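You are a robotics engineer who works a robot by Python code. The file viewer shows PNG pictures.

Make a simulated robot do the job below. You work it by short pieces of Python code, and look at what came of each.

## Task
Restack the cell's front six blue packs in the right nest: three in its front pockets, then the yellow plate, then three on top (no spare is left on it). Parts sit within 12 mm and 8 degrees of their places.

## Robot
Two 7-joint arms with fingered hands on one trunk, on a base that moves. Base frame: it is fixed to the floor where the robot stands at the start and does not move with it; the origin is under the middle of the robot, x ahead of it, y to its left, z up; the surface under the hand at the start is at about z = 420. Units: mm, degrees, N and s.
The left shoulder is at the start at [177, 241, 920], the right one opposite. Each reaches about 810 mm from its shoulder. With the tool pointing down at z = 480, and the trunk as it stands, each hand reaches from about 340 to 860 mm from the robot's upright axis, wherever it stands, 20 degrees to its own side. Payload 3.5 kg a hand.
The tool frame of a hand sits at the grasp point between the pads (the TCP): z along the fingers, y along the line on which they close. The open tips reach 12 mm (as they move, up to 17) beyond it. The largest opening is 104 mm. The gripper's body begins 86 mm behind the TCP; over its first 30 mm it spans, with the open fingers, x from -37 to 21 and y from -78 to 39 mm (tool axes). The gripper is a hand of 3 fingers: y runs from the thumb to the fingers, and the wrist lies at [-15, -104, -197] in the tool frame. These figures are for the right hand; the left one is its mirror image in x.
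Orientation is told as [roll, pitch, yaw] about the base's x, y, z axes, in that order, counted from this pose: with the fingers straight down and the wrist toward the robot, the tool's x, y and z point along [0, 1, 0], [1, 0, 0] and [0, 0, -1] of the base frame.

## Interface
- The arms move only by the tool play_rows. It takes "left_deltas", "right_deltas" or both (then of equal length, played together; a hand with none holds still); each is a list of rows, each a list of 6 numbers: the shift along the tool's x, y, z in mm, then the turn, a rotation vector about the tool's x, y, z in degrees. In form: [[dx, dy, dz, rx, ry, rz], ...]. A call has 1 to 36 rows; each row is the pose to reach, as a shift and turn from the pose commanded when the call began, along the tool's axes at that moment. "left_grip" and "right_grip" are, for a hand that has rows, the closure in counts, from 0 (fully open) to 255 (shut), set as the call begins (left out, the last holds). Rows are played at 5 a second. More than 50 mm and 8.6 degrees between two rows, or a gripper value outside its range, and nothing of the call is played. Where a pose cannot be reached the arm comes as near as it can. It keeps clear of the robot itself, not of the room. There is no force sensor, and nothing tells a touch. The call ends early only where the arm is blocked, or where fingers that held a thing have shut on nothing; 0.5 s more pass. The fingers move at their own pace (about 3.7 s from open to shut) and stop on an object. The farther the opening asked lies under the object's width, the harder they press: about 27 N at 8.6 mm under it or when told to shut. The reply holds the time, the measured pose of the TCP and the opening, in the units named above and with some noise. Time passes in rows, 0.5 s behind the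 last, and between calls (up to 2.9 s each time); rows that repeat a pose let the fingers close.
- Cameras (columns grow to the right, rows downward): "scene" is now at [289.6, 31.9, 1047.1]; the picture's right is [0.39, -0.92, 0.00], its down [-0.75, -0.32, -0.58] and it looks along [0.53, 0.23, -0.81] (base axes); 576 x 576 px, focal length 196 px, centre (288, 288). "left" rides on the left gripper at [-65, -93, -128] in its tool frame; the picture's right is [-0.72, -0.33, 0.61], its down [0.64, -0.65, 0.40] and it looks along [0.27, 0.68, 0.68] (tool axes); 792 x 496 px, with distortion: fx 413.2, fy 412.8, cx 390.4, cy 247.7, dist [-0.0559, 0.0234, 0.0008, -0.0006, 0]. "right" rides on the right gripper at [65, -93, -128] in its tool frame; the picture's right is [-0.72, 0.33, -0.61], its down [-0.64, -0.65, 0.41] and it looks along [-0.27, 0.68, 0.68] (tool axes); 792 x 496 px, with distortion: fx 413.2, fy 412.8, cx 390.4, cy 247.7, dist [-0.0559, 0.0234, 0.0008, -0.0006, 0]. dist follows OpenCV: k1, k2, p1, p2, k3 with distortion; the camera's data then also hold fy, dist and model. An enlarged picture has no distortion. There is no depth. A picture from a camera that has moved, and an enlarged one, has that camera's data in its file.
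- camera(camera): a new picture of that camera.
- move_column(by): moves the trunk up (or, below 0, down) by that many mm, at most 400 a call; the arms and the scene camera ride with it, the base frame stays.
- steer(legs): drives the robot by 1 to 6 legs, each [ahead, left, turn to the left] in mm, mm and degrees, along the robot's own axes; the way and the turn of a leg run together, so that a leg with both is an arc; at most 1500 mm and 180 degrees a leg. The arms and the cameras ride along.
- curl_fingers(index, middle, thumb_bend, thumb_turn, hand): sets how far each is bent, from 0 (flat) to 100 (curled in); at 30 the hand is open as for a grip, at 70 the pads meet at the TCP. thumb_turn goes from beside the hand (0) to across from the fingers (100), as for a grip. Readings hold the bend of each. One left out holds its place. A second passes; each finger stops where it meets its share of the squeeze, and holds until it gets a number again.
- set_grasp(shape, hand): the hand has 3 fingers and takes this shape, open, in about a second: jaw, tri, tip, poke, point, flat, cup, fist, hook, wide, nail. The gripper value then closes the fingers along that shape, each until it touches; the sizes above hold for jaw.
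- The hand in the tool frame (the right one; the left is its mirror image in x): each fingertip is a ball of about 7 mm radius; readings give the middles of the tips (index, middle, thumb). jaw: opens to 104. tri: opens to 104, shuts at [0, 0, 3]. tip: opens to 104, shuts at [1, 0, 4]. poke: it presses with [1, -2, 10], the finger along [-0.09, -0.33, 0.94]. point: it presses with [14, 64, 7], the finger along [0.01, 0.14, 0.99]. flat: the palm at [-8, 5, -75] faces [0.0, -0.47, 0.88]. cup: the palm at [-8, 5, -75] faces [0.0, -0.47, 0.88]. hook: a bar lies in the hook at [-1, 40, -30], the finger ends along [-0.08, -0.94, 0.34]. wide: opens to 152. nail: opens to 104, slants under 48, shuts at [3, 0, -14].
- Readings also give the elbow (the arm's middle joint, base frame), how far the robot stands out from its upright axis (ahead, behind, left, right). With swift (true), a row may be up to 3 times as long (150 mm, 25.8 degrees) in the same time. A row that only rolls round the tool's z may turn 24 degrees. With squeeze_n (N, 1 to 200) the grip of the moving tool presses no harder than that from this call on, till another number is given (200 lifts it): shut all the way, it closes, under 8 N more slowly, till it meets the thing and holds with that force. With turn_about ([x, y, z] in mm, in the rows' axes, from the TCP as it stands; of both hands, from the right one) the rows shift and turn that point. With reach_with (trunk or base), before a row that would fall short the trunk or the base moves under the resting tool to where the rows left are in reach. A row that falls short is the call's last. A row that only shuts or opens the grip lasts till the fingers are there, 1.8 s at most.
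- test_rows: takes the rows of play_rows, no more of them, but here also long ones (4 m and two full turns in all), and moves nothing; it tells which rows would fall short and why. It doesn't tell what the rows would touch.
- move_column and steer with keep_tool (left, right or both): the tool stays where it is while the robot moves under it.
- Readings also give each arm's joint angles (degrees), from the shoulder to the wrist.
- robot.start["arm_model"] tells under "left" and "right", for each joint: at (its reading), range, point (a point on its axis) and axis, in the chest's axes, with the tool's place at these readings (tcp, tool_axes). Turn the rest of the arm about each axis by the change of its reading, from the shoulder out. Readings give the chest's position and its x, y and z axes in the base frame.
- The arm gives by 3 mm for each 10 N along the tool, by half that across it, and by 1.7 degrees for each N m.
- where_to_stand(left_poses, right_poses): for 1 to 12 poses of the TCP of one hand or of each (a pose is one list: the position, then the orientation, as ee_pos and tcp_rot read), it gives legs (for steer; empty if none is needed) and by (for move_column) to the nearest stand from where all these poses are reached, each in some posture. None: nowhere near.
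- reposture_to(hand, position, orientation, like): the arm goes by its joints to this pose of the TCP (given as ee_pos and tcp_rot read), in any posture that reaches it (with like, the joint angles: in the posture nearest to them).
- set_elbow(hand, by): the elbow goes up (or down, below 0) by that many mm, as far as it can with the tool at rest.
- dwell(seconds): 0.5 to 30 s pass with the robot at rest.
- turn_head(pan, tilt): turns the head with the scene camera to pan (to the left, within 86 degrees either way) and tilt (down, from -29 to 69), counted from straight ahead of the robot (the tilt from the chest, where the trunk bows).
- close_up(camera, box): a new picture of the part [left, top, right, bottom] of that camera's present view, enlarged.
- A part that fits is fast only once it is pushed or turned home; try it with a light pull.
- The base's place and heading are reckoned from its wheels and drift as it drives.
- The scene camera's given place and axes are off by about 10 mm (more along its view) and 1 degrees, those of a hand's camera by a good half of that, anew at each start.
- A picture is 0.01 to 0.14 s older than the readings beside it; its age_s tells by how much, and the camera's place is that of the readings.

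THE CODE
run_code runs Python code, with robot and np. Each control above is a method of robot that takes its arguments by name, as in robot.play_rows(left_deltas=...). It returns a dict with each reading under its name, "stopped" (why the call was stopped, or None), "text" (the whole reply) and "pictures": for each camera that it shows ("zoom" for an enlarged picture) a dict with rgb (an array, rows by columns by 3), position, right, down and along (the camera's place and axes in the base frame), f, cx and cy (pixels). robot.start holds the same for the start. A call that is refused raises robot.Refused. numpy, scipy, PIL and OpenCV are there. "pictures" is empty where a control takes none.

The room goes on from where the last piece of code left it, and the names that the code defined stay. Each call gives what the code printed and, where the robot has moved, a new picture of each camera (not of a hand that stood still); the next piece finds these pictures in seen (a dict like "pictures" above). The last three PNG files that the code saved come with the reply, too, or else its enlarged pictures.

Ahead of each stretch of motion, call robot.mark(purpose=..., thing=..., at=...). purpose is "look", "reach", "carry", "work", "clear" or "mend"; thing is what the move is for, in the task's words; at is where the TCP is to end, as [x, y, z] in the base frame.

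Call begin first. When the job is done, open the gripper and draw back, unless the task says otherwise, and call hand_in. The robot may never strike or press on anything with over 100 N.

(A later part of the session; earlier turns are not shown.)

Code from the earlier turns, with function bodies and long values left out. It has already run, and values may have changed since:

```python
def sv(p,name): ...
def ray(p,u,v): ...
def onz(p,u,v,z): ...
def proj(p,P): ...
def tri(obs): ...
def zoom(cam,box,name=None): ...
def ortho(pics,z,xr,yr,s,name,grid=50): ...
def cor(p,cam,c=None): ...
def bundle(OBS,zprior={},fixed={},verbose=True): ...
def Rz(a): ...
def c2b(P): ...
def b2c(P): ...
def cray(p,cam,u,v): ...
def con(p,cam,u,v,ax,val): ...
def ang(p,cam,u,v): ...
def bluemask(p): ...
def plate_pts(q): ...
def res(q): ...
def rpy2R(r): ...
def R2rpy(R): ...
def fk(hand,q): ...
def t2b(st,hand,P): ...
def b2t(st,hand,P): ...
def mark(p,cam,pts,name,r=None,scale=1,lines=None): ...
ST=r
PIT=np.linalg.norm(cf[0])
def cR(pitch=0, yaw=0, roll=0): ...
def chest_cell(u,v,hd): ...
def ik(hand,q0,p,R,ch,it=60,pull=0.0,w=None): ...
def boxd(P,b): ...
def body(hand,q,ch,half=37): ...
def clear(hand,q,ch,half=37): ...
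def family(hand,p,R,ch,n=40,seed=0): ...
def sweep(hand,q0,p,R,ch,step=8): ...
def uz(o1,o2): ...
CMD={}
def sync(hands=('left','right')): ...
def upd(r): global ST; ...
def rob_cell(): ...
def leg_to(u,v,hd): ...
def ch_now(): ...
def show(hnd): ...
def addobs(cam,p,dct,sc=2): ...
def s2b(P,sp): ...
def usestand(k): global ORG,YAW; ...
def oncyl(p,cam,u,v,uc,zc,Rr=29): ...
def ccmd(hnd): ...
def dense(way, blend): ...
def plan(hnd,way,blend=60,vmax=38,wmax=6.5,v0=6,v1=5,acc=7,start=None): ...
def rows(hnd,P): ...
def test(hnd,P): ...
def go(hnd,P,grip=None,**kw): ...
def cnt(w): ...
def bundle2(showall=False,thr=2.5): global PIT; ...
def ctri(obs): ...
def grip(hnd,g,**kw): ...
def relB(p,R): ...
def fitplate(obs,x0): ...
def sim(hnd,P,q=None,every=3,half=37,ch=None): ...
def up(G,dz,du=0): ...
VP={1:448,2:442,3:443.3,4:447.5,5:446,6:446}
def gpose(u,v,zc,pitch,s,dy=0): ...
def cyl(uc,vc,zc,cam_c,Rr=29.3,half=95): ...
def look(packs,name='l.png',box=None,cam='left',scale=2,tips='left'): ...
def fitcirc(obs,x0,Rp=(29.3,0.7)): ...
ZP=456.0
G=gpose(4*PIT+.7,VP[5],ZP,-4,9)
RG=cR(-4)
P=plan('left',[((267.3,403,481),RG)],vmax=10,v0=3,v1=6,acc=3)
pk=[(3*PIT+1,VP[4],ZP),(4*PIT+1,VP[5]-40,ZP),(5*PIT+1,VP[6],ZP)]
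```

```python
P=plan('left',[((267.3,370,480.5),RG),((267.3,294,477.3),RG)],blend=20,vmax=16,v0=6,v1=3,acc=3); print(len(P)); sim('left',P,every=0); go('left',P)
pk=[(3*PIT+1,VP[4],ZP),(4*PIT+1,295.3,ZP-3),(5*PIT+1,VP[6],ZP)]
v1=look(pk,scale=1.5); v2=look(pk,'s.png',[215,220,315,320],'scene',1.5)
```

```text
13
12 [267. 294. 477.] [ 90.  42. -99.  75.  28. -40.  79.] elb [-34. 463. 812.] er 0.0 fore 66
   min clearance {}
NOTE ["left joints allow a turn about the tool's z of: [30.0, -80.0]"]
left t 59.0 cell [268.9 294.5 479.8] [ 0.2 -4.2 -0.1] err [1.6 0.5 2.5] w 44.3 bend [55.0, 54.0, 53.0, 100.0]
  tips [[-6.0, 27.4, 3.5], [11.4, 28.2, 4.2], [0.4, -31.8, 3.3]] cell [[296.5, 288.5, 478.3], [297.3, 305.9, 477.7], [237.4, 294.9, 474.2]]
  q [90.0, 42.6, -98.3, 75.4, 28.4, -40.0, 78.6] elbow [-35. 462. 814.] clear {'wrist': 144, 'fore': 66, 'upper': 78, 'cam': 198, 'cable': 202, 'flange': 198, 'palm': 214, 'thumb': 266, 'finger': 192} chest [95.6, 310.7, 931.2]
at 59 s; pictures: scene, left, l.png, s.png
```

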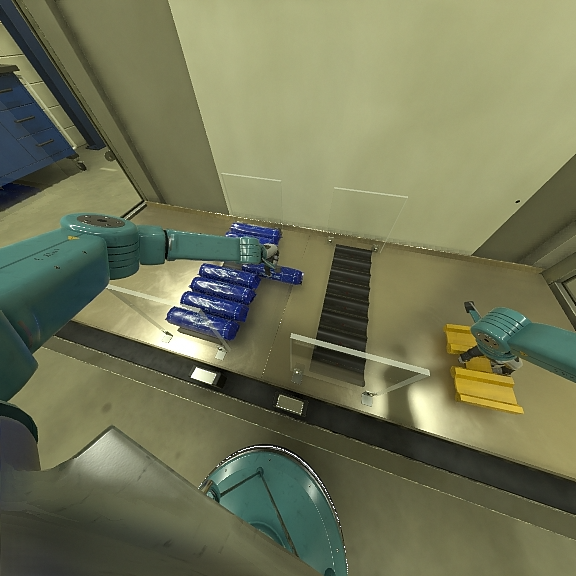

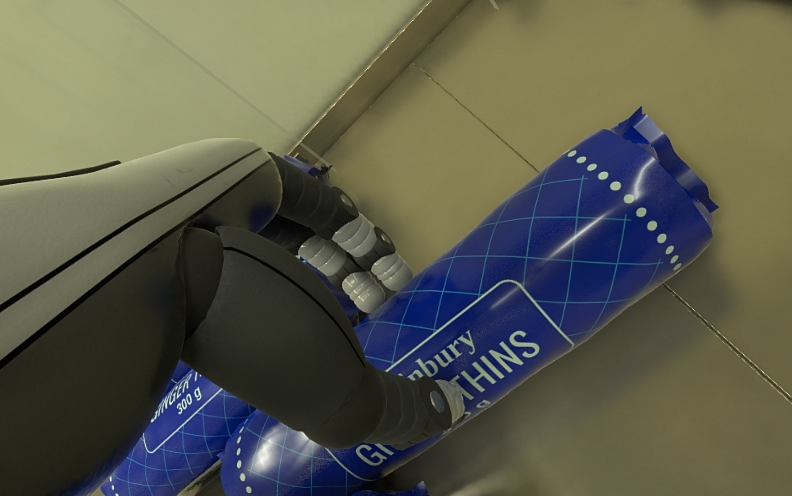

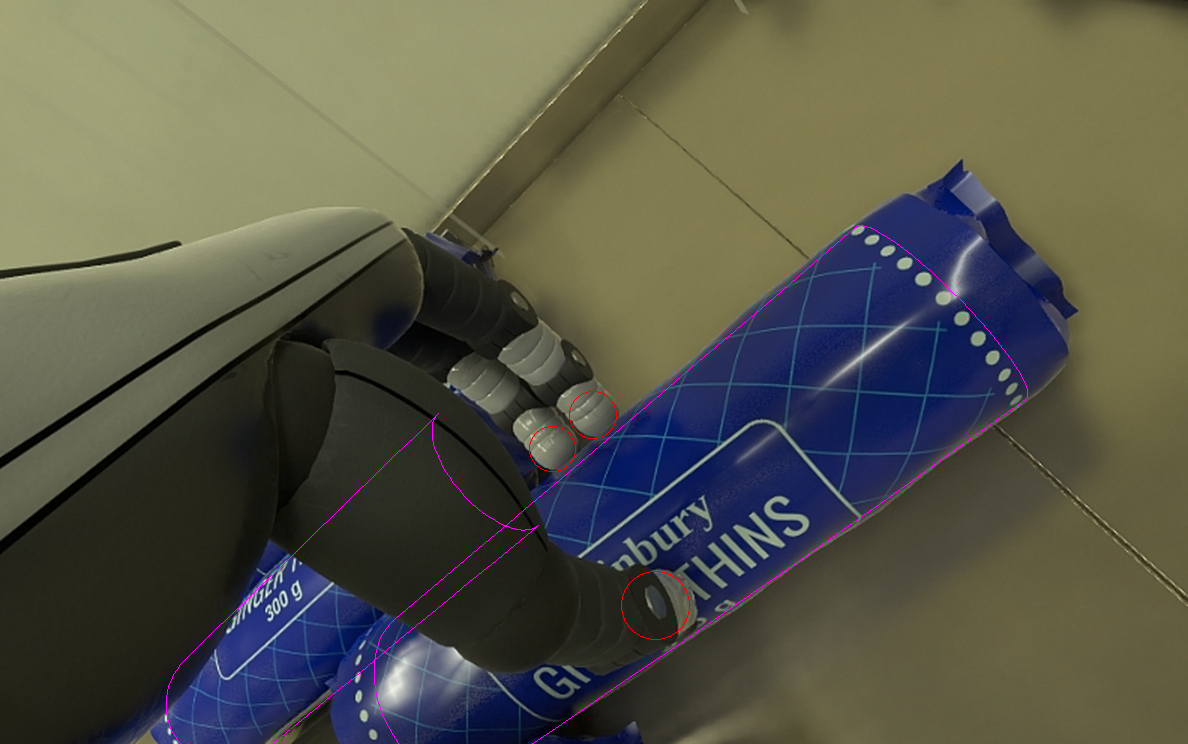

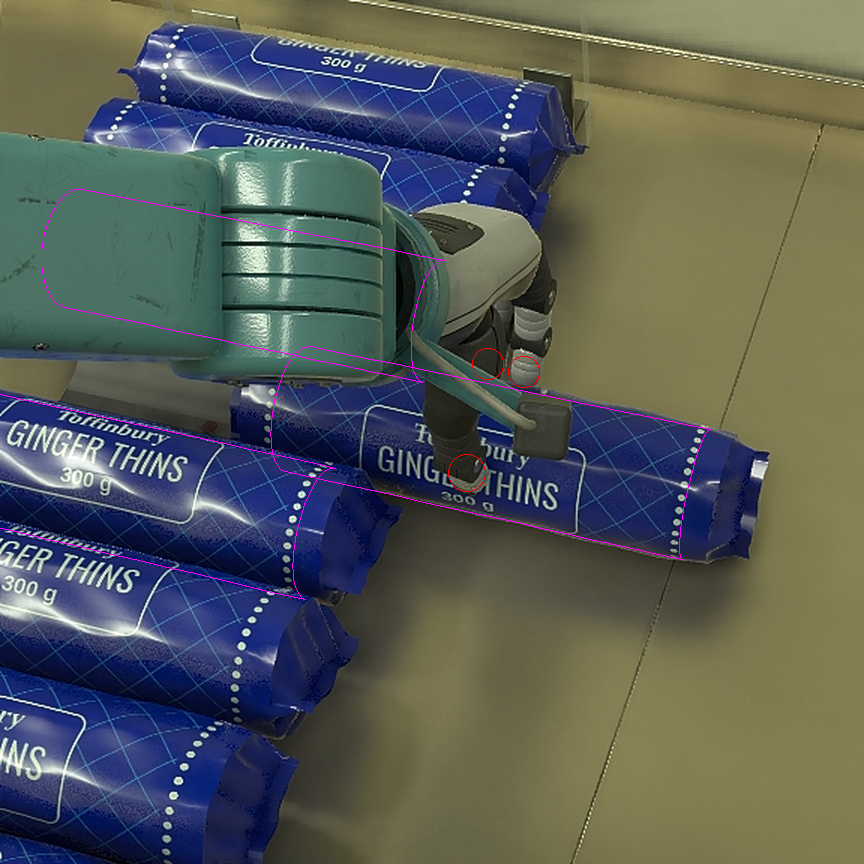

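```python
G=gpose(267.8,296.5,454,-2,3.5)
robot.mark(purpose='reach',thing='blue pack',at=c2b(G[0]).round().tolist())
P=plan('left',[G],vmax=4.5,v0=1,v1=3,acc=1); print(len(P)); go('left',P,grip=82)
go('left',[ccmd('left')],grip=255,squeeze_n=18)
robot.mark(purpose='carry',thing='blue pack',at=c2b([8,-1,468]).round().tolist())
P=plan('left',[up(G,24)],vmax=9,v0=3,v1=7,acc=3); print(len(P)); go('left',P)
pk=[(268.3,297,478)]
v1=look(pk,scale=1.5); v2=look(pk,'s.png',[225,220,325,320],'scene',1.5)
```

```text
7
NOTE ["left joints allow a turn about the tool's z of: [20.0, -80.0]"]
left t 60.7 cell [267.5 296.7 461.4] [-0.2 -2.2  0. ] err [-0.   1.5 -0.1] w 72.2 bend [43.0, 43.0, 42.0, 99.0]
  tips [[-6.4, 43.5, 3.9], [11.0, 43.0, 3.6], [-0.1, -42.8, 2.9]] cell [[311.1, 290.4, 459.2], [310.6, 307.8, 459.4], [224.9, 296.6, 456.9]]
  q [89.1, 40.5, -98.9, 70.7, 31.8, -37.5, 75.9] elbow [-31. 453. 805.] clear {'wrist': 151, 'fore': 61, 'upper': 71, 'cam': 203, 'cable': 208, 'flange': 203, 'palm': 211, 'thumb': 263, 'finger': 177} chest [96.1, 310.8, 931.0]
NOTE ["left joints allow a turn about the tool's z of: [20.0, -80.0]"]
left t 62.2 cell [267.8 296.7 461.3] [-0.2 -2.2 -0.1] err [ 0.3  1.5 -0.2] w 55.4 bend [49.0, 49.0, 49.0, 100.0]
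  tips [[-6.0, 34.8, 4.1], [10.8, 35.4, 3.9], [0.2, -36.8, 3.8]] cell [[302.7, 290.7, 458.6], [303.4, 307.5, 458.7], [231.2, 296.9, 456.1]]
  q [89.0, 40.5, -98.8, 70.7, 31.7, -37.4, 76.0] elbow [-31. 453. 805.] clear {'wrist': 150, 'fore': 60, 'upper': 70, 'cam': 203, 'cable': 207, 'flange': 203, 'palm': 212, 'thumb': 268, 'finger': 186} chest [96.0, 311.0, 930.5]
5
NOTE ["left joints allow a turn about the tool's z of: [20.0, -80.0]"]
left t 63.6 cell [268.3 293.9 484.8] [-0.2 -2.2 -0.1] err [ 0.8 -1.3 -0.7] w 55.0 bend [49.0, 49.0, 50.0, 100.0]
  tips [[-6.3, 33.7, 3.7], [11.6, 33.6, 3.7], [0.2, -36.8, 3.8]] cell [[302.1, 287.6, 482.4], [302.1, 305.5, 482.4], [231.7, 294.2, 479.6]]
  q [91.2, 42.8, -98.1, 75.3, 33.5, -40.6, 74.4] elbow [-33. 467. 816.] clear {'wrist': 150, 'fore': 72, 'upper': 82, 'cam': 203, 'cable': 207, 'flange': 203, 'palm': 212, 'thumb': 268, 'finger': 186} chest [96.0, 311.1, 930.5]
at 64 s; pictures: scene, left, l.png, s.png
```

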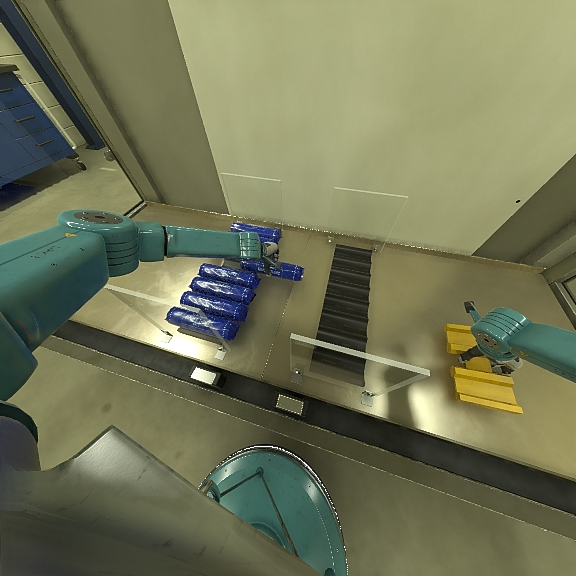

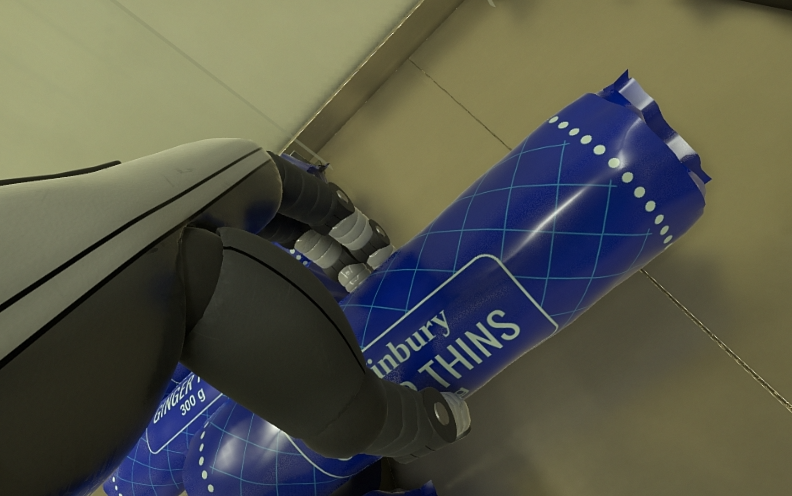

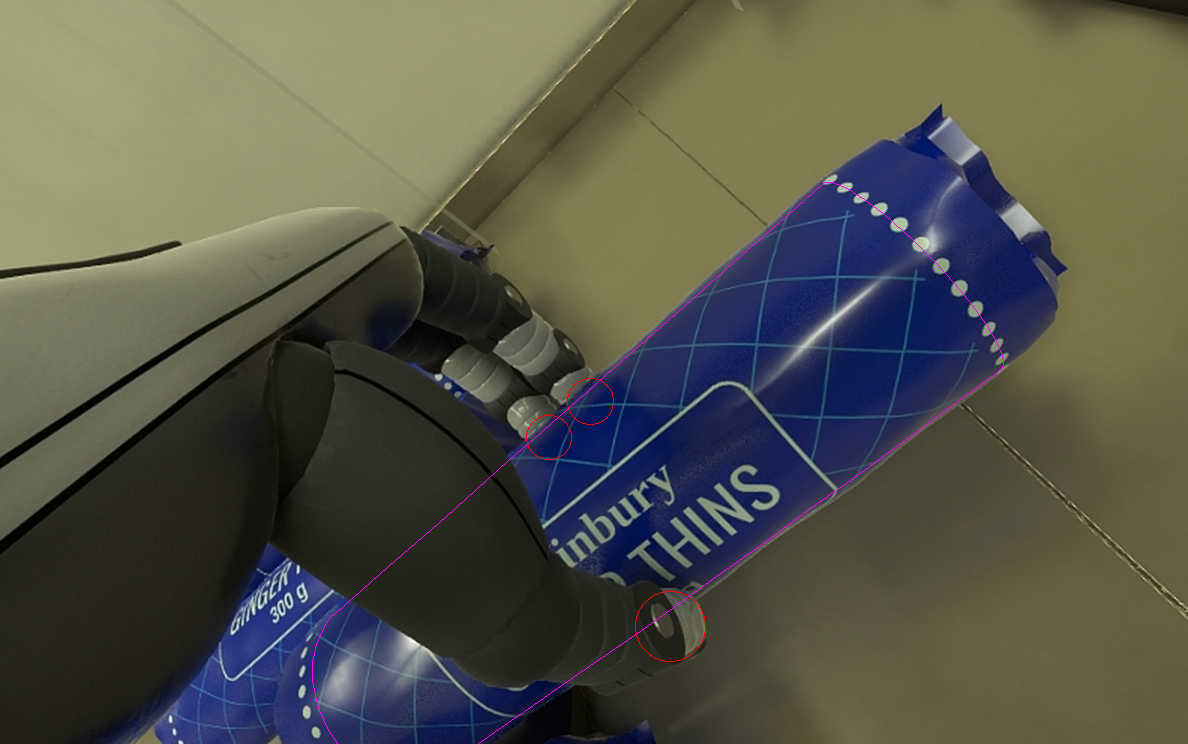

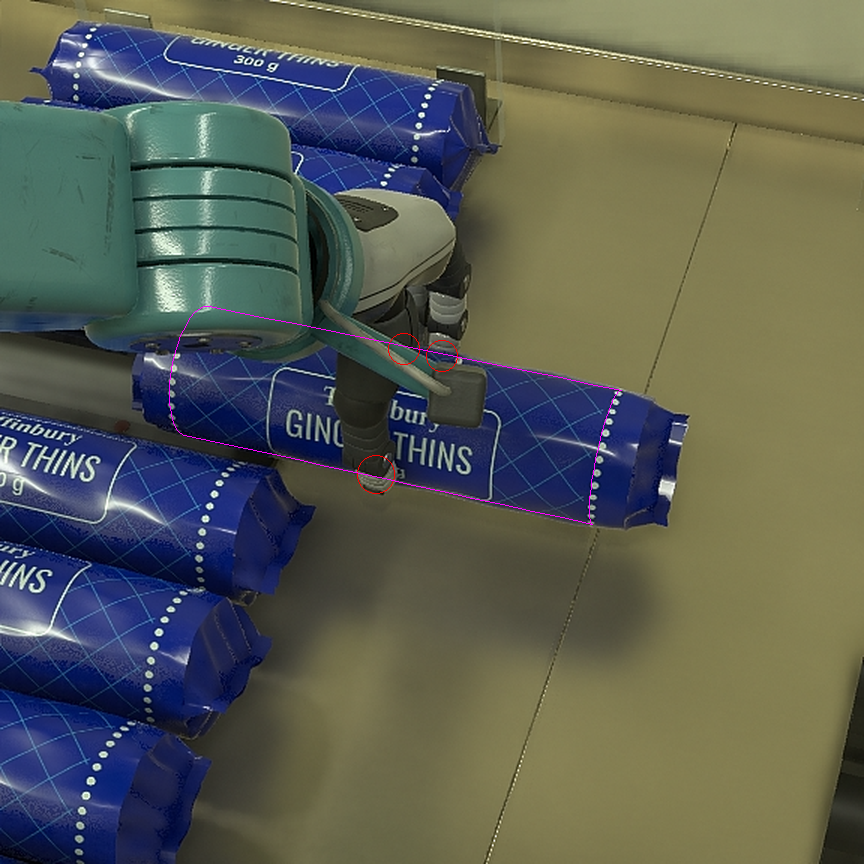

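```python
INH=np.array([3,0,6.5])
def hpose(u,v,z,pitch,roll=0):
    R=cR(pitch,0,roll); return np.array([u,v,z],float)-R@INH,R
P=plan('left',[hpose(268,175,486,4),hpose(170,10,488,24),hpose(70,0,486,30),hpose(24,0,482,30)],blend=[35,60,25],vmax=30,v0=6,v1=4,acc=5); print(len(P))
q=sim('left',P,every=3); test('left',P)
sim('left',plan('left',[hpose(3,0,474,30),hpose(2,0,462,30)],start=P[-1]),q,0)
print([(p+R@INH).round().tolist() for p,R in P[:10]])
```

```text
22
0 [268. 290. 486.] [ 92.  42. -98.  75.  34. -41.  74.] elb [-31. 460. 817.] er 0.0 fore 74
3 [268. 244. 488.] [ 93.  36. -98.  73.  38. -46.  73.] elb [-16. 430. 814.] er 0.0 fore 81
6 [260. 161. 492.] [ 94.  23. -97.  65.  45. -52.  71.] elb [  3. 366. 811.] er 0.0 upper 84
9 [217.  83. 493.] [ 95.  12. -96.  59.  55. -61.  68.] elb [  6. 306. 809.] er 0.0 upper 85
12 [162.  15. 493.] [ 94.   1. -94.  51.  62. -67.  66.] elb [ -3. 250. 804.] er 0.0 fore 96
15 [ 92.  -1. 492.] [ 92.   3. -94.  65.  62. -73.  76.] elb [ -4. 263. 796.] er 0.0 fore 78
18 [ 46.  -3. 489.] [ 91.   6. -96.  76.  60. -76.  85.] elb [ -5. 275. 789.] er 0.0 wrist 49
21 [ 27.  -3. 488.] [ 90.   6. -97.  80.  58. -77.  88.] elb [ -6. 279. 785.] er 0.0 thumb 30
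   min clearance {'wrist': 30, 'fore': 49, 'cam': 34, 'cable': 52, 'flange': 48, 'thumb': 30}
every row is in reach
left fingertips at the last pose, as now bent (base frame): [[486.0, 263.0, 467.0], [484.0, 280.0, 467.0], [425.0, 263.0, 503.0]]
4 [  5.  -3. 468.] [ 88.   6. -99.  82.  55. -76.  92.] elb [-13. 278. 773.] er 0.0 wrist 3
   min clearance {'wrist': 3, 'fore': 25, 'upper': 54, 'cam': 11, 'cable': 29, 'flange': 26, 'palm': 42, 'thumb': 8}
[[268.0, 293.0, 479.0], [268.0, 282.0, 480.0], [268.0, 267.0, 481.0], [268.0, 247.0, 482.0], [268.0, 222.0, 483.0], [267.0, 193.0, 485.0], [259.0, 164.0, 486.0], [246.0, 138.0, 486.0], [230.0, 112.0, 487.0], [215.0, 86.0, 487.0]]
at 64 s; pictures: scene
```

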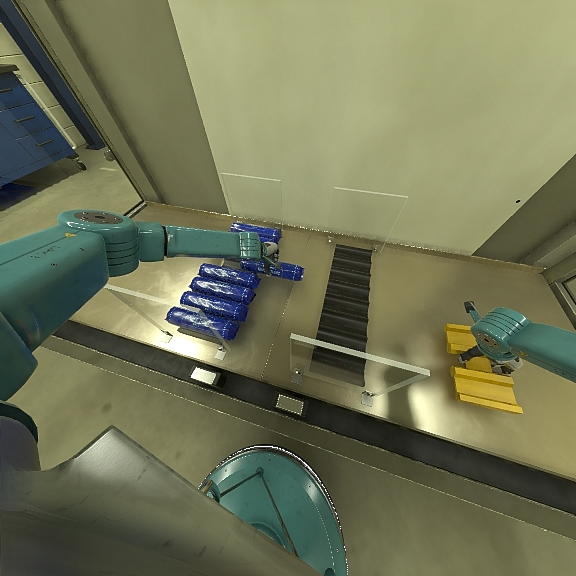

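```python
go('left',P)
def held():
    return b2c(t2b(ST,'left',INH))
pk=[tuple(held())]; print(pk, ST['right_width'])
v1=look(pk,scale=1.5); v2=look(pk,'s.png',[275,275,415,415],'scene',2)
```

```text
NOTE ["left joints allow a turn about the tool's z of: [110.0, -60.0]"]
left t 68.4 cell [ 28.6  -3.4 487.3] [-0.1 29.8 -0.2] err [ 1.4 -0.4 -0.3] w 54.7 bend [49.0, 49.0, 50.0, 100.0]
  tips [[-6.3, 33.7, 3.7], [11.6, 33.6, 3.7], [0.2, -36.8, 3.8]] cell [[56.0, -9.8, 467.4], [56.0, 8.1, 467.4], [-5.2, -3.1, 502.3]]
  q [90.3, 6.3, -96.9, 80.2, 58.3, -76.4, 88.5] elbow [ -6. 279. 785.] clear {'wrist': 31, 'fore': 50, 'upper': 68, 'cam': 34, 'cable': 52, 'flange': 49, 'palm': 65, 'thumb': 33, 'finger': 92} chest [96.8, 311.1, 930.3]
[(np.float64(25.3924519850968), np.float64(-0.4392843861104884), np.float64(481.65498953705315))] 35.5
at 68 s; pictures: scene, left, l.png, s.png
```

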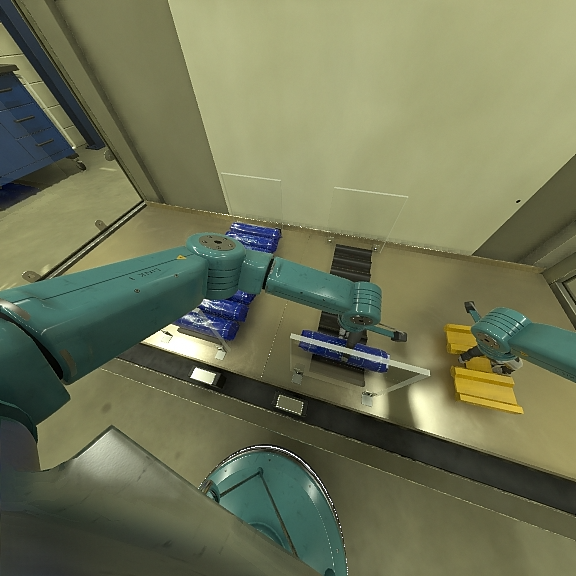

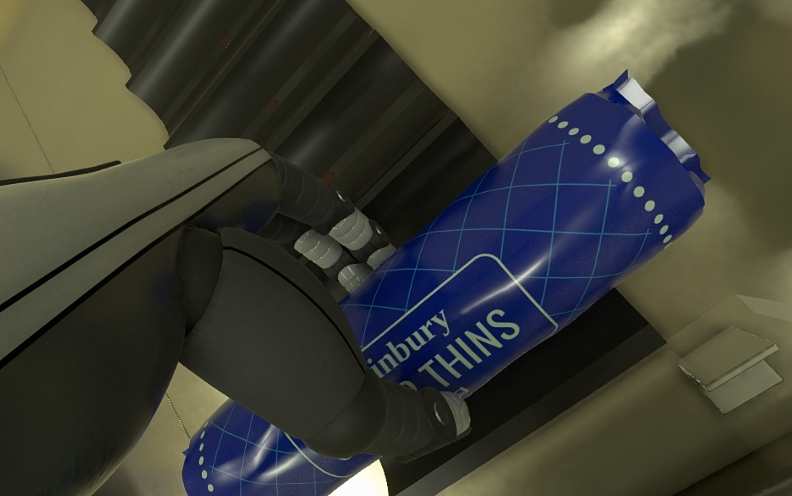

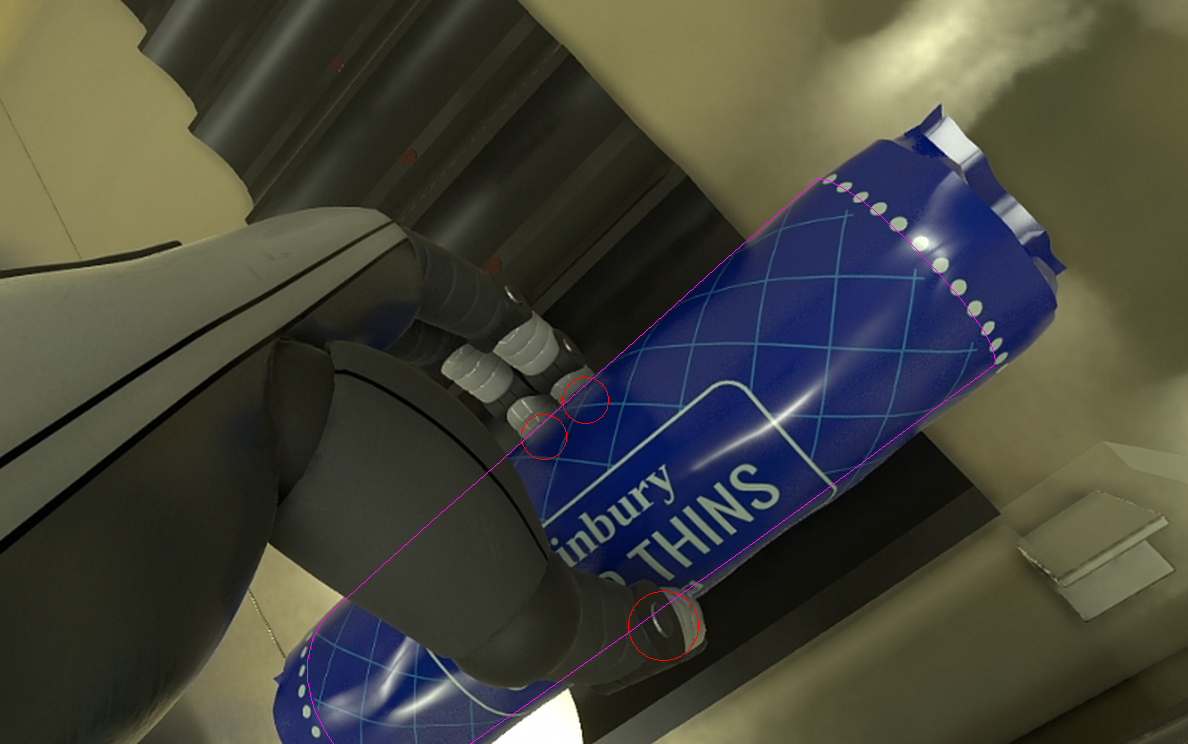

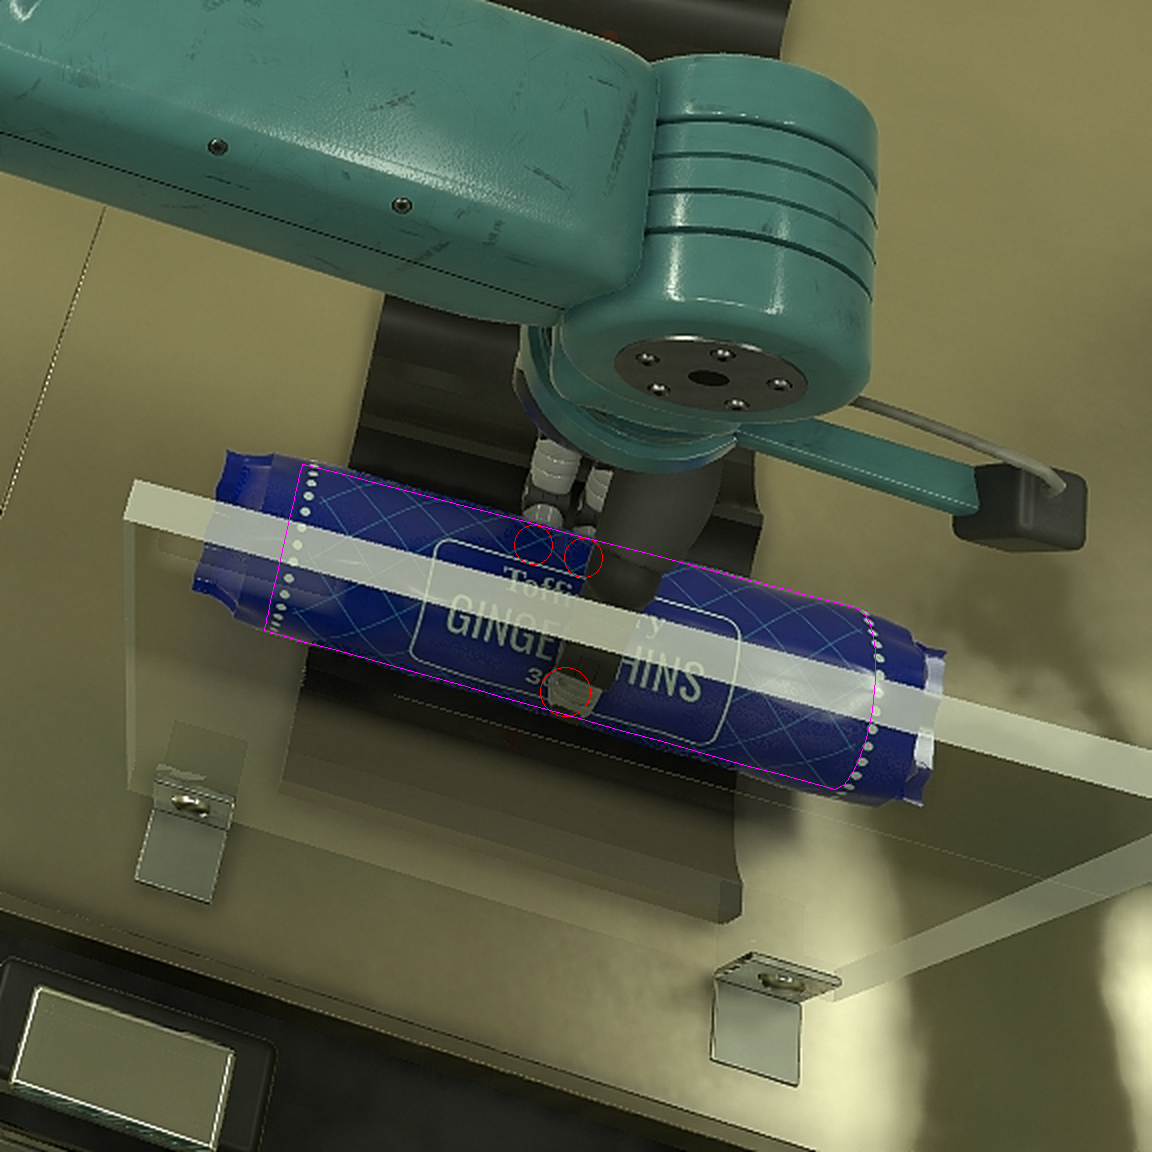

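```python
print('dots from hand',[con(v1,'left',u/1.5,v/1.5,2,426.9) for u,v in [(338,64),(410,157),(494,265)]],'br',con(v1,'left',1085/1.5,621/1.5,2,423.6),con(v1,'left',1174/1.5,570/1.5,2,423.6))
print('scene br',[con(v2,'scene',u/2,v/2,2,423.6) for u,v in [(135,880),(211,902),(710,1059),(798,1085)]])
S_,pts=body('left',ST['left_joint angles'],ch_now()); print('wrist',pts[5],S_[0][1],S_[2][1])
for z in (680,690,700,710,720): print(z,'cap',con(v2,'scene',709/2,378/2,2,z),'low rim',con(v2,'scene',740/2,425/2,2,z-25),'cam',con(v2,'scene',1070/2,551/2,2,z-25),con(v2,'scene',985/2,551/2,2,z-35))
```

```text
dots from hand [array([265.7,   0. , 426.9]), array([199.2,  -0.3, 426.9]), array([132.9,  -0.7, 426.9])] br [-82.1 -76.6 423.6] [ -82.3 -103.4  423.6]
scene br [array([-83.2, 119. , 423.6]), array([-82.7,  92. , 423.6]), array([-83.1, -75.9, 423.6]), array([ -82.7, -103.7,  423.6])]
wrist [ 35.84062442  12.11550169 711.19923863] [ 53.69455767  12.57351699 713.44330805] [ 17.98669117  11.65748639 708.95516921]
680 cap [ 17.6   3.2 680. ] low rim [ 20.8 -11.2 655. ] cam [  8.8 -89.1 655. ] [  8.3 -73.8 645. ]
690 cap [ 11.8   5.7 690. ] low rim [ 15.3  -8.6 665. ] cam [  3.6 -84.4 665. ] [  3.3 -69.6 655. ]
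700 cap [  6.    8.1 700. ] low rim [  9.8  -5.9 675. ] cam [ -1.6 -79.8 675. ] [ -1.8 -65.4 665. ]
710 cap [  0.2  10.5 710. ] low rim [  4.3  -3.3 685. ] cam [ -6.7 -75.1 685. ] [ -6.8 -61.3 675. ]
720 cap [ -5.6  12.9 720. ] low rim [ -1.2  -0.7 695. ] cam [-11.9 -70.4 695. ] [-11.8 -57.1 685. ]
at 68 s; pictures: none, as the robot has not moved
```

```python
G=hpose(1.2,1,463.3,28)
P=plan('left',[hpose(4,1,476,28.5),G],blend=8,vmax=9,v0=4,v1=2,acc=3); print(len(P)); sim('left',P,every=0); go('left',P)
assert np.linalg.norm(np.array(ST['left_ee_pos'])-CMD['left'][0])<4
robot.mark(purpose='clear',thing='blue pack',at=c2b(G[0]+[22,0,48]).round().tolist())
go('left',[up(G,1.5,1)],grip=92)
pk=[(0,0,ZP)]
v1=look(pk,scale=1.5); v2=look(pk,'s.png',[275,275,415,415],'scene',1.5)
```

```text
7
6 [  4.  -2. 469.] [  88.    6. -100.   84.   53.  -76.   94.] elb [-11. 280. 774.] er 0.0 wrist -5
   min clearance {'wrist': -5, 'fore': 20, 'upper': 55, 'cam': 4, 'cable': 20, 'flange': 20, 'palm': 37, 'thumb': 6}
NOTE ["left joints allow a turn about the tool's z of: [120.0, -60.0]"]
left t 70.1 cell [  4.8  -1.1 468.9] [ 0.1 28.1  0. ] err [ 0.6  0.9 -0.1] w 54.7 bend [49.0, 49.0, 50.0, 100.0]
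  tips [[-6.3, 33.7, 3.7], [11.6, 33.6, 3.7], [0.2, -36.8, 3.8]] cell [[32.8, -7.3, 449.8], [32.7, 10.6, 449.8], [-29.4, -0.9, 482.9]]
  q [88.6, 6.3, -100.2, 83.9, 53.9, -75.8, 94.4] elbow [ -9. 279. 776.] clear {'wrist': -4, 'fore': 21, 'upper': 58, 'cam': 5, 'cable': 21, 'flange': 21, 'palm': 38, 'thumb': 10, 'finger': 70} chest [96.8, 311.1, 930.2]
NOTE ["left joints allow a turn about the tool's z of: [120.0, -60.0]"]
left t 70.8 cell [  6.   -1.5 470.1] [-0.  28.1 -0.1] err [ 0.7  0.5 -0.4] w 60.1 bend [47.0, 47.0, 47.0, 100.0]
  tips [[-6.0, 36.3, 4.1], [11.3, 37.2, 2.9], [-0.6, -39.3, 3.0]] cell [[36.1, -7.5, 449.4], [37.5, 9.8, 450.0], [-30.1, -2.0, 486.0]]
  q [88.8, 6.4, -100.1, 84.0, 54.1, -75.9, 94.3] elbow [-13. 280. 776.] clear {'wrist': -2, 'fore': 23, 'upper': 59, 'cam': 6, 'cable': 22, 'flange': 22, 'palm': 39, 'thumb': 8, 'finger': 73} chest [96.5, 311.1, 930.3]
at 71 s; pictures: scene, left, l.png, s.png
```

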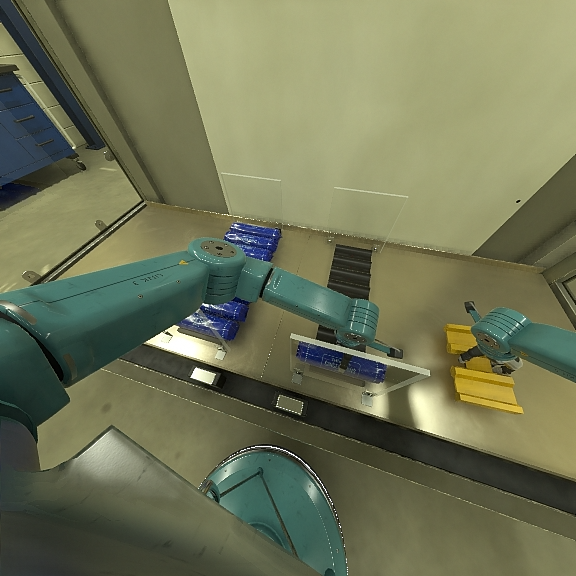

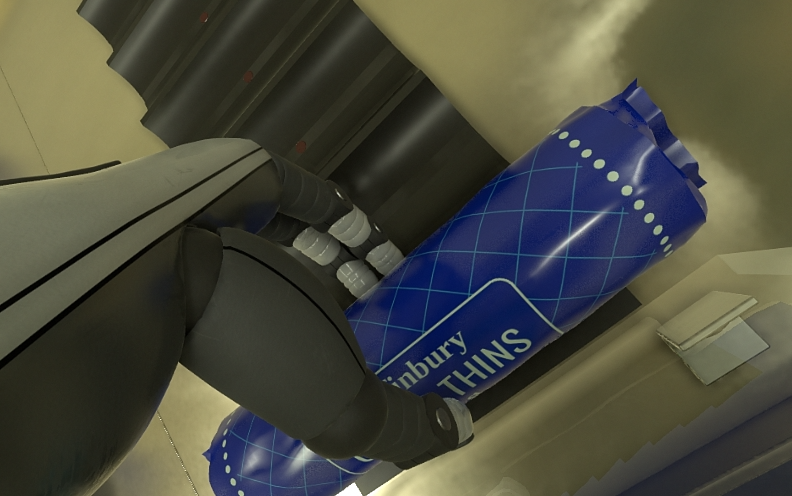

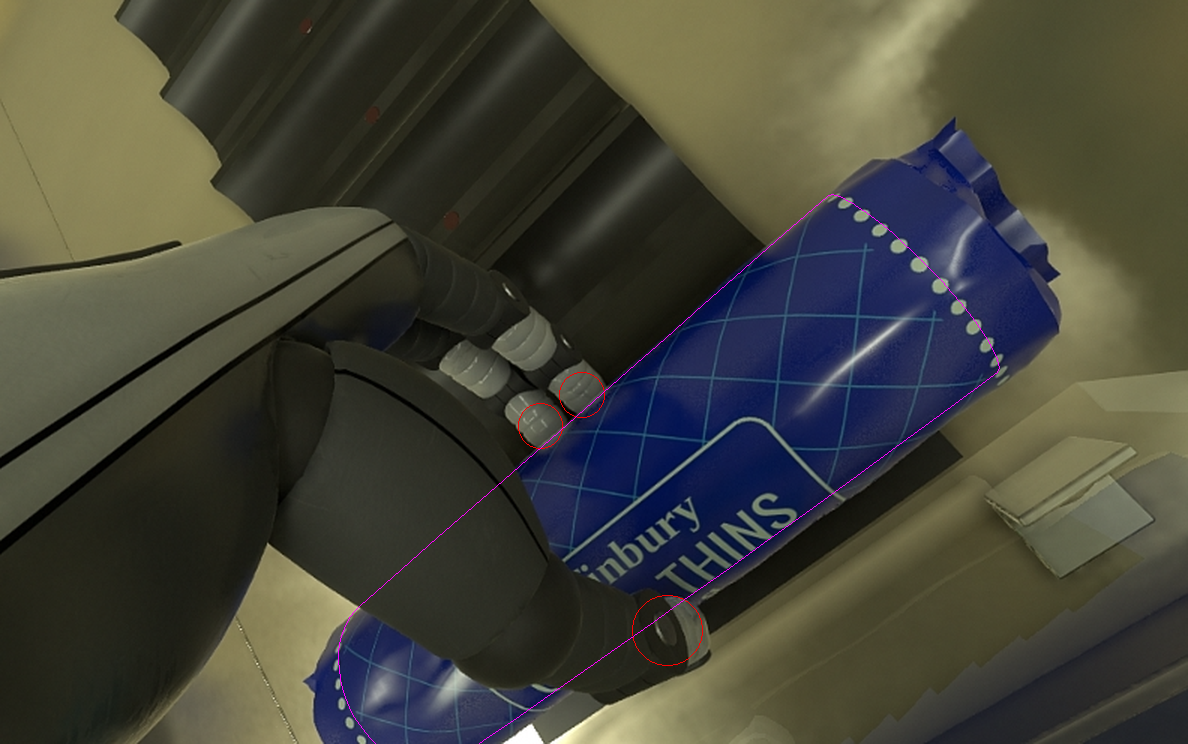

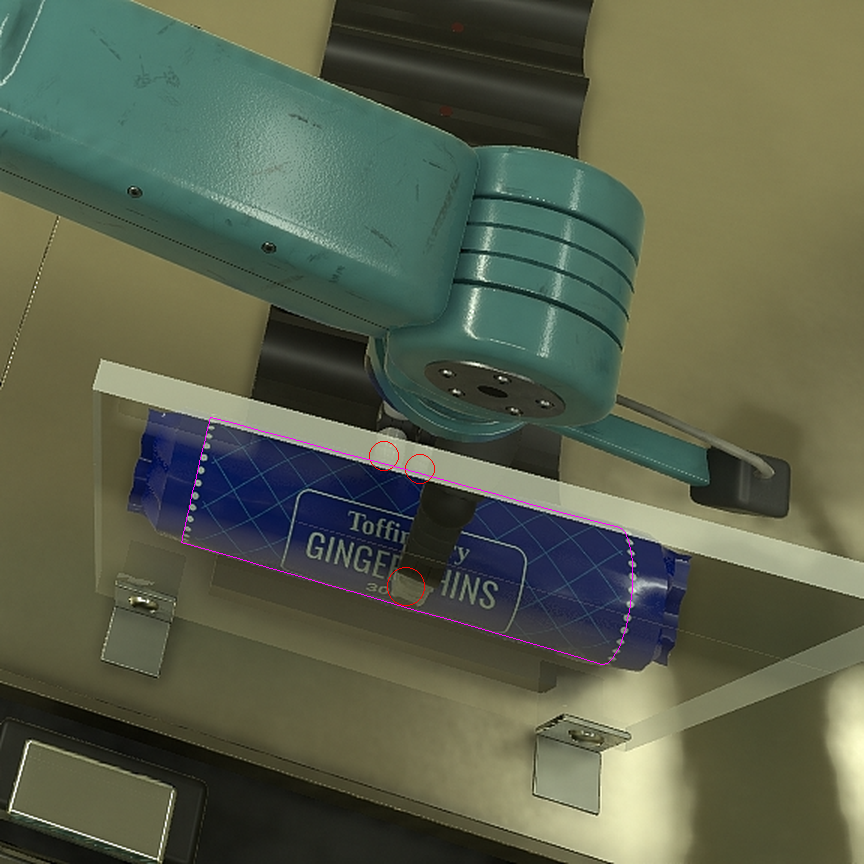

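```python
def body(hand,q,ch,half=37):
    cp,ca=ch; p,R,pts,axs=fk(hand,q); p=ca@p+cp; R=ca@R; pts=pts@ca.T+cp; axs=axs@ca.T; sx=1 if hand=='right' else -1
    S=[('wrist',pts[5]+axs[5]*k,38) for k in (-5,5)]
    for t in np.linspace(.15,1,10): S.append(('fore',pts[5]+(pts[3]-pts[5])*t,34+14*t))
    for t in np.linspace(0,1,6): S.append(('upper',pts[3]+(pts[1]-pts[3])*t,55))
    for nm,P,rr in [('cam',(68,-100,-135),16),('cam',(71,-107,-146),16),('cable',(70,-116,-170),6),('flange',(-15,-65,-145),40),('palm',(-8,-35,-108),32),('palm',(-5,10,-88),27),('thumb',(0,-half,3),8.5),('thumb',(0,-half-6,-17),10),('finger',(-11,half+16,-33),9),('finger',(-3,half,5),9)]:
        S.append((nm,p+R@(np.array(P)*[sx,1,1]),rr))
    return S,pts
def back(G,dist): return (G[0]-G[1][:,2]*dist,G[1])
C0=ccmd('left'); G=gpose(3*PIT+.5,VP[4],ZP,22,7,-1)
robot.mark(purpose='reach',thing='blue pack',at=c2b(G[0]).round().tolist())
P=plan('left',[up(C0,55,26),up(G,62,3),G],blend=[30,32],vmax=40,v0=4,v1=2,acc=5); print(len(P)); sim('left',P,every=0)
print([p.round().tolist() for p,R in P[:6]],[p.round().tolist() for p,R in P[-8:]])
go('left',P,grip=92)
pk=[(2*PIT+1,VP[3],ZP),(3*PIT+1,VP[4],ZP)]
v1=look(pk,scale=1.5); v2=look(pk,'s.png',[175,205,285,315],'scene',1.5)
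```

```text
25
24 [206. 445. 466.] [ 90.  51. -94.  59.  82. -46.  20.] elb [-56. 502. 826.] er 0.0 fore 76
   min clearance {'wrist': 12, 'fore': 22, 'cam': 10, 'cable': 23, 'flange': 23, 'palm': 40, 'thumb': 9}
[[7.0, -2.0, 474.0], [11.0, -2.0, 483.0], [17.0, -2.0, 495.0], [26.0, 0.0, 512.0], [38.0, 15.0, 524.0], [49.0, 41.0, 526.0]] [[199.0, 419.0, 528.0], [205.0, 436.0, 521.0], [208.0, 444.0, 507.0], [207.0, 445.0, 493.0], [207.0, 445.0, 482.0], [207.0, 445.0, 474.0], [206.0, 445.0, 468.0], [206.0, 445.0, 466.0]]
NOTE ["left joints allow a turn about the tool's z of: [30.0, -70.0]"]
left t 76.2 cell [206.8 444.5 465.7] [-0.  22.2  0. ] err [ 0.6 -0.2 -0.1] w 65.9 bend [44.0, 45.0, 45.0, 99.0]
  tips [[-5.7, 41.2, 4.2], [11.0, 39.8, 3.6], [-0.2, -41.8, 3.2]] cell [[243.3, 438.8, 446.2], [242.2, 455.5, 447.3], [166.8, 444.2, 478.5]]
  q [89.6, 51.6, -93.4, 58.8, 82.3, -46.6, 20.2] elbow [-52. 501. 824.] clear {'wrist': 189, 'fore': 77, 'upper': 91, 'cam': 191, 'cable': 201, 'flange': 205, 'palm': 227, 'thumb': 204, 'finger': 232} chest [96.5, 311.0, 930.4]
at 76 s; pictures: scene, left, l.png, s.png
```

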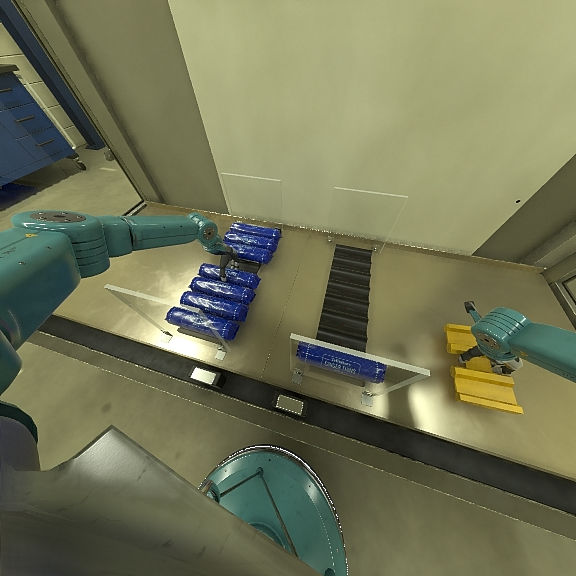

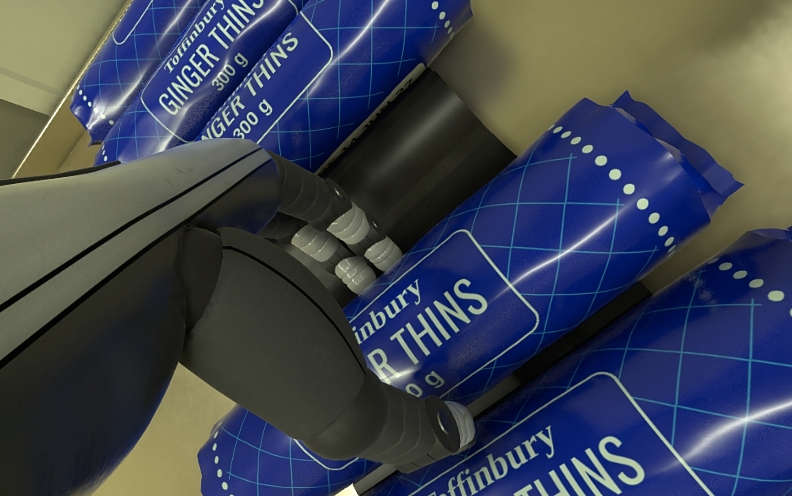

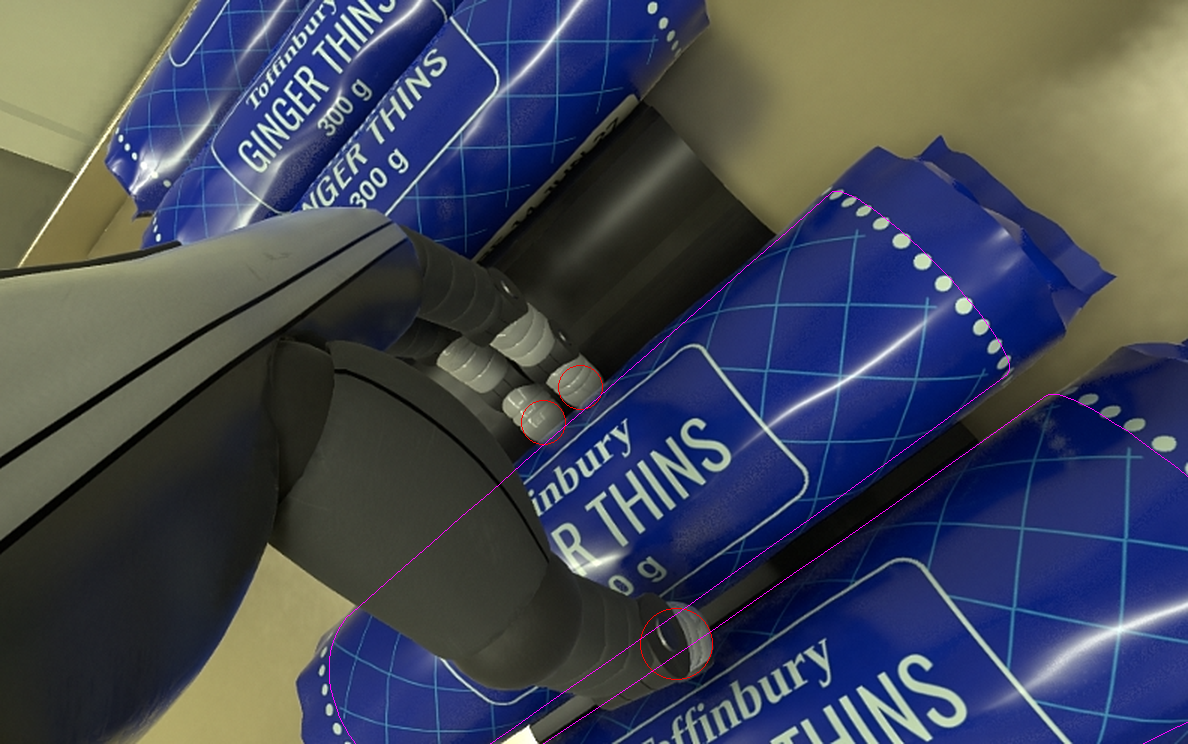

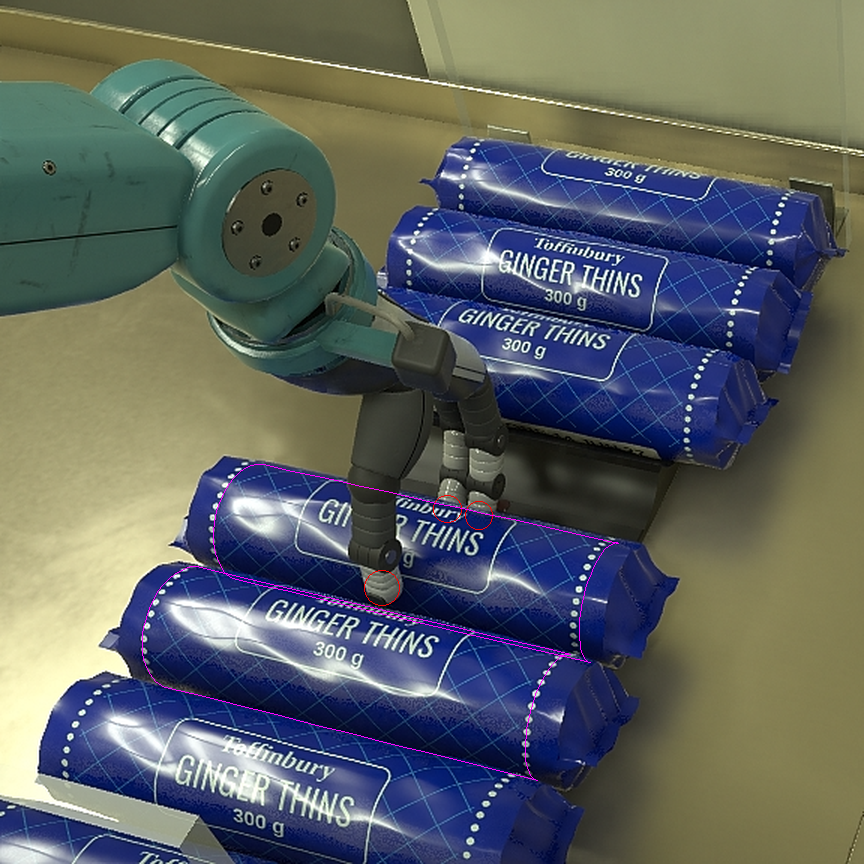

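```python
go('left',[ccmd('left')],grip=255,squeeze_n=18)
INH=b2t(ST,'left',c2b([3*PIT+1,VP[4]+1,ZP])); print(INH)
robot.mark(purpose='carry',thing='blue pack',at=c2b(hpose(PIT,1,ZP+1,22)[0]).round().tolist())
P=plan('left',[up(G,24,2)],vmax=9,v0=3,v1=7,acc=3); print(len(P)); go('left',P)
pk=[(2*PIT+1,VP[3],ZP),tuple(held())]
v1=look(pk,scale=1.2); v2=look(pk,'s.png',[175,205,285,315],'scene',1.2)
```

```text
NOTE ["left joints allow a turn about the tool's z of: [30.0, -70.0]"]
left t 77.5 cell [205.2 444.9 468.2] [-0.  22.2  0. ] err [-1.   0.2  2.4] w 54.6 bend [49.0, 49.0, 50.0, 100.0]
  tips [[-5.9, 34.4, 3.8], [10.9, 34.8, 4.7], [0.2, -35.7, 2.5]] cell [[235.6, 439.1, 451.7], [235.6, 455.9, 450.7], [171.2, 445.1, 479.4]]
  q [89.7, 51.7, -93.4, 58.9, 82.2, -46.6, 20.3] elbow [-59. 503. 825.] clear {'wrist': 189, 'fore': 77, 'upper': 91, 'cam': 191, 'cable': 202, 'flange': 205, 'palm': 227, 'thumb': 210, 'finger': 237} chest [96.4, 311.0, 930.5]
[ 2.06865863  1.30843209 12.64282631]
5
NOTE ["left joints allow a turn about the tool's z of: [40.0, -80.0]"]
left t 78.9 cell [209.4 444.3 490.1] [ 0.  21.9  0. ] err [ 1.3 -0.4  0.3] w 53.4 bend [49.0, 49.0, 50.0, 100.0]
  tips [[-5.6, 33.4, 3.9], [10.9, 34.8, 4.7], [0.2, -35.7, 2.5]] cell [[239.0, 438.7, 474.0], [240.0, 455.2, 472.8], [175.4, 444.5, 501.1]]
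  q [92.0, 53.7, -92.7, 62.6, 81.0, -49.5, 21.8] elbow [-61. 509. 837.] clear {'wrist': 194, 'fore': 90, 'upper': 102, 'cam': 194, 'cable': 205, 'flange': 208, 'palm': 230, 'thumb': 213, 'finger': 234} chest [96.7, 311.2, 930.4]
at 79 s; pictures: scene, left, l.png, s.png
```

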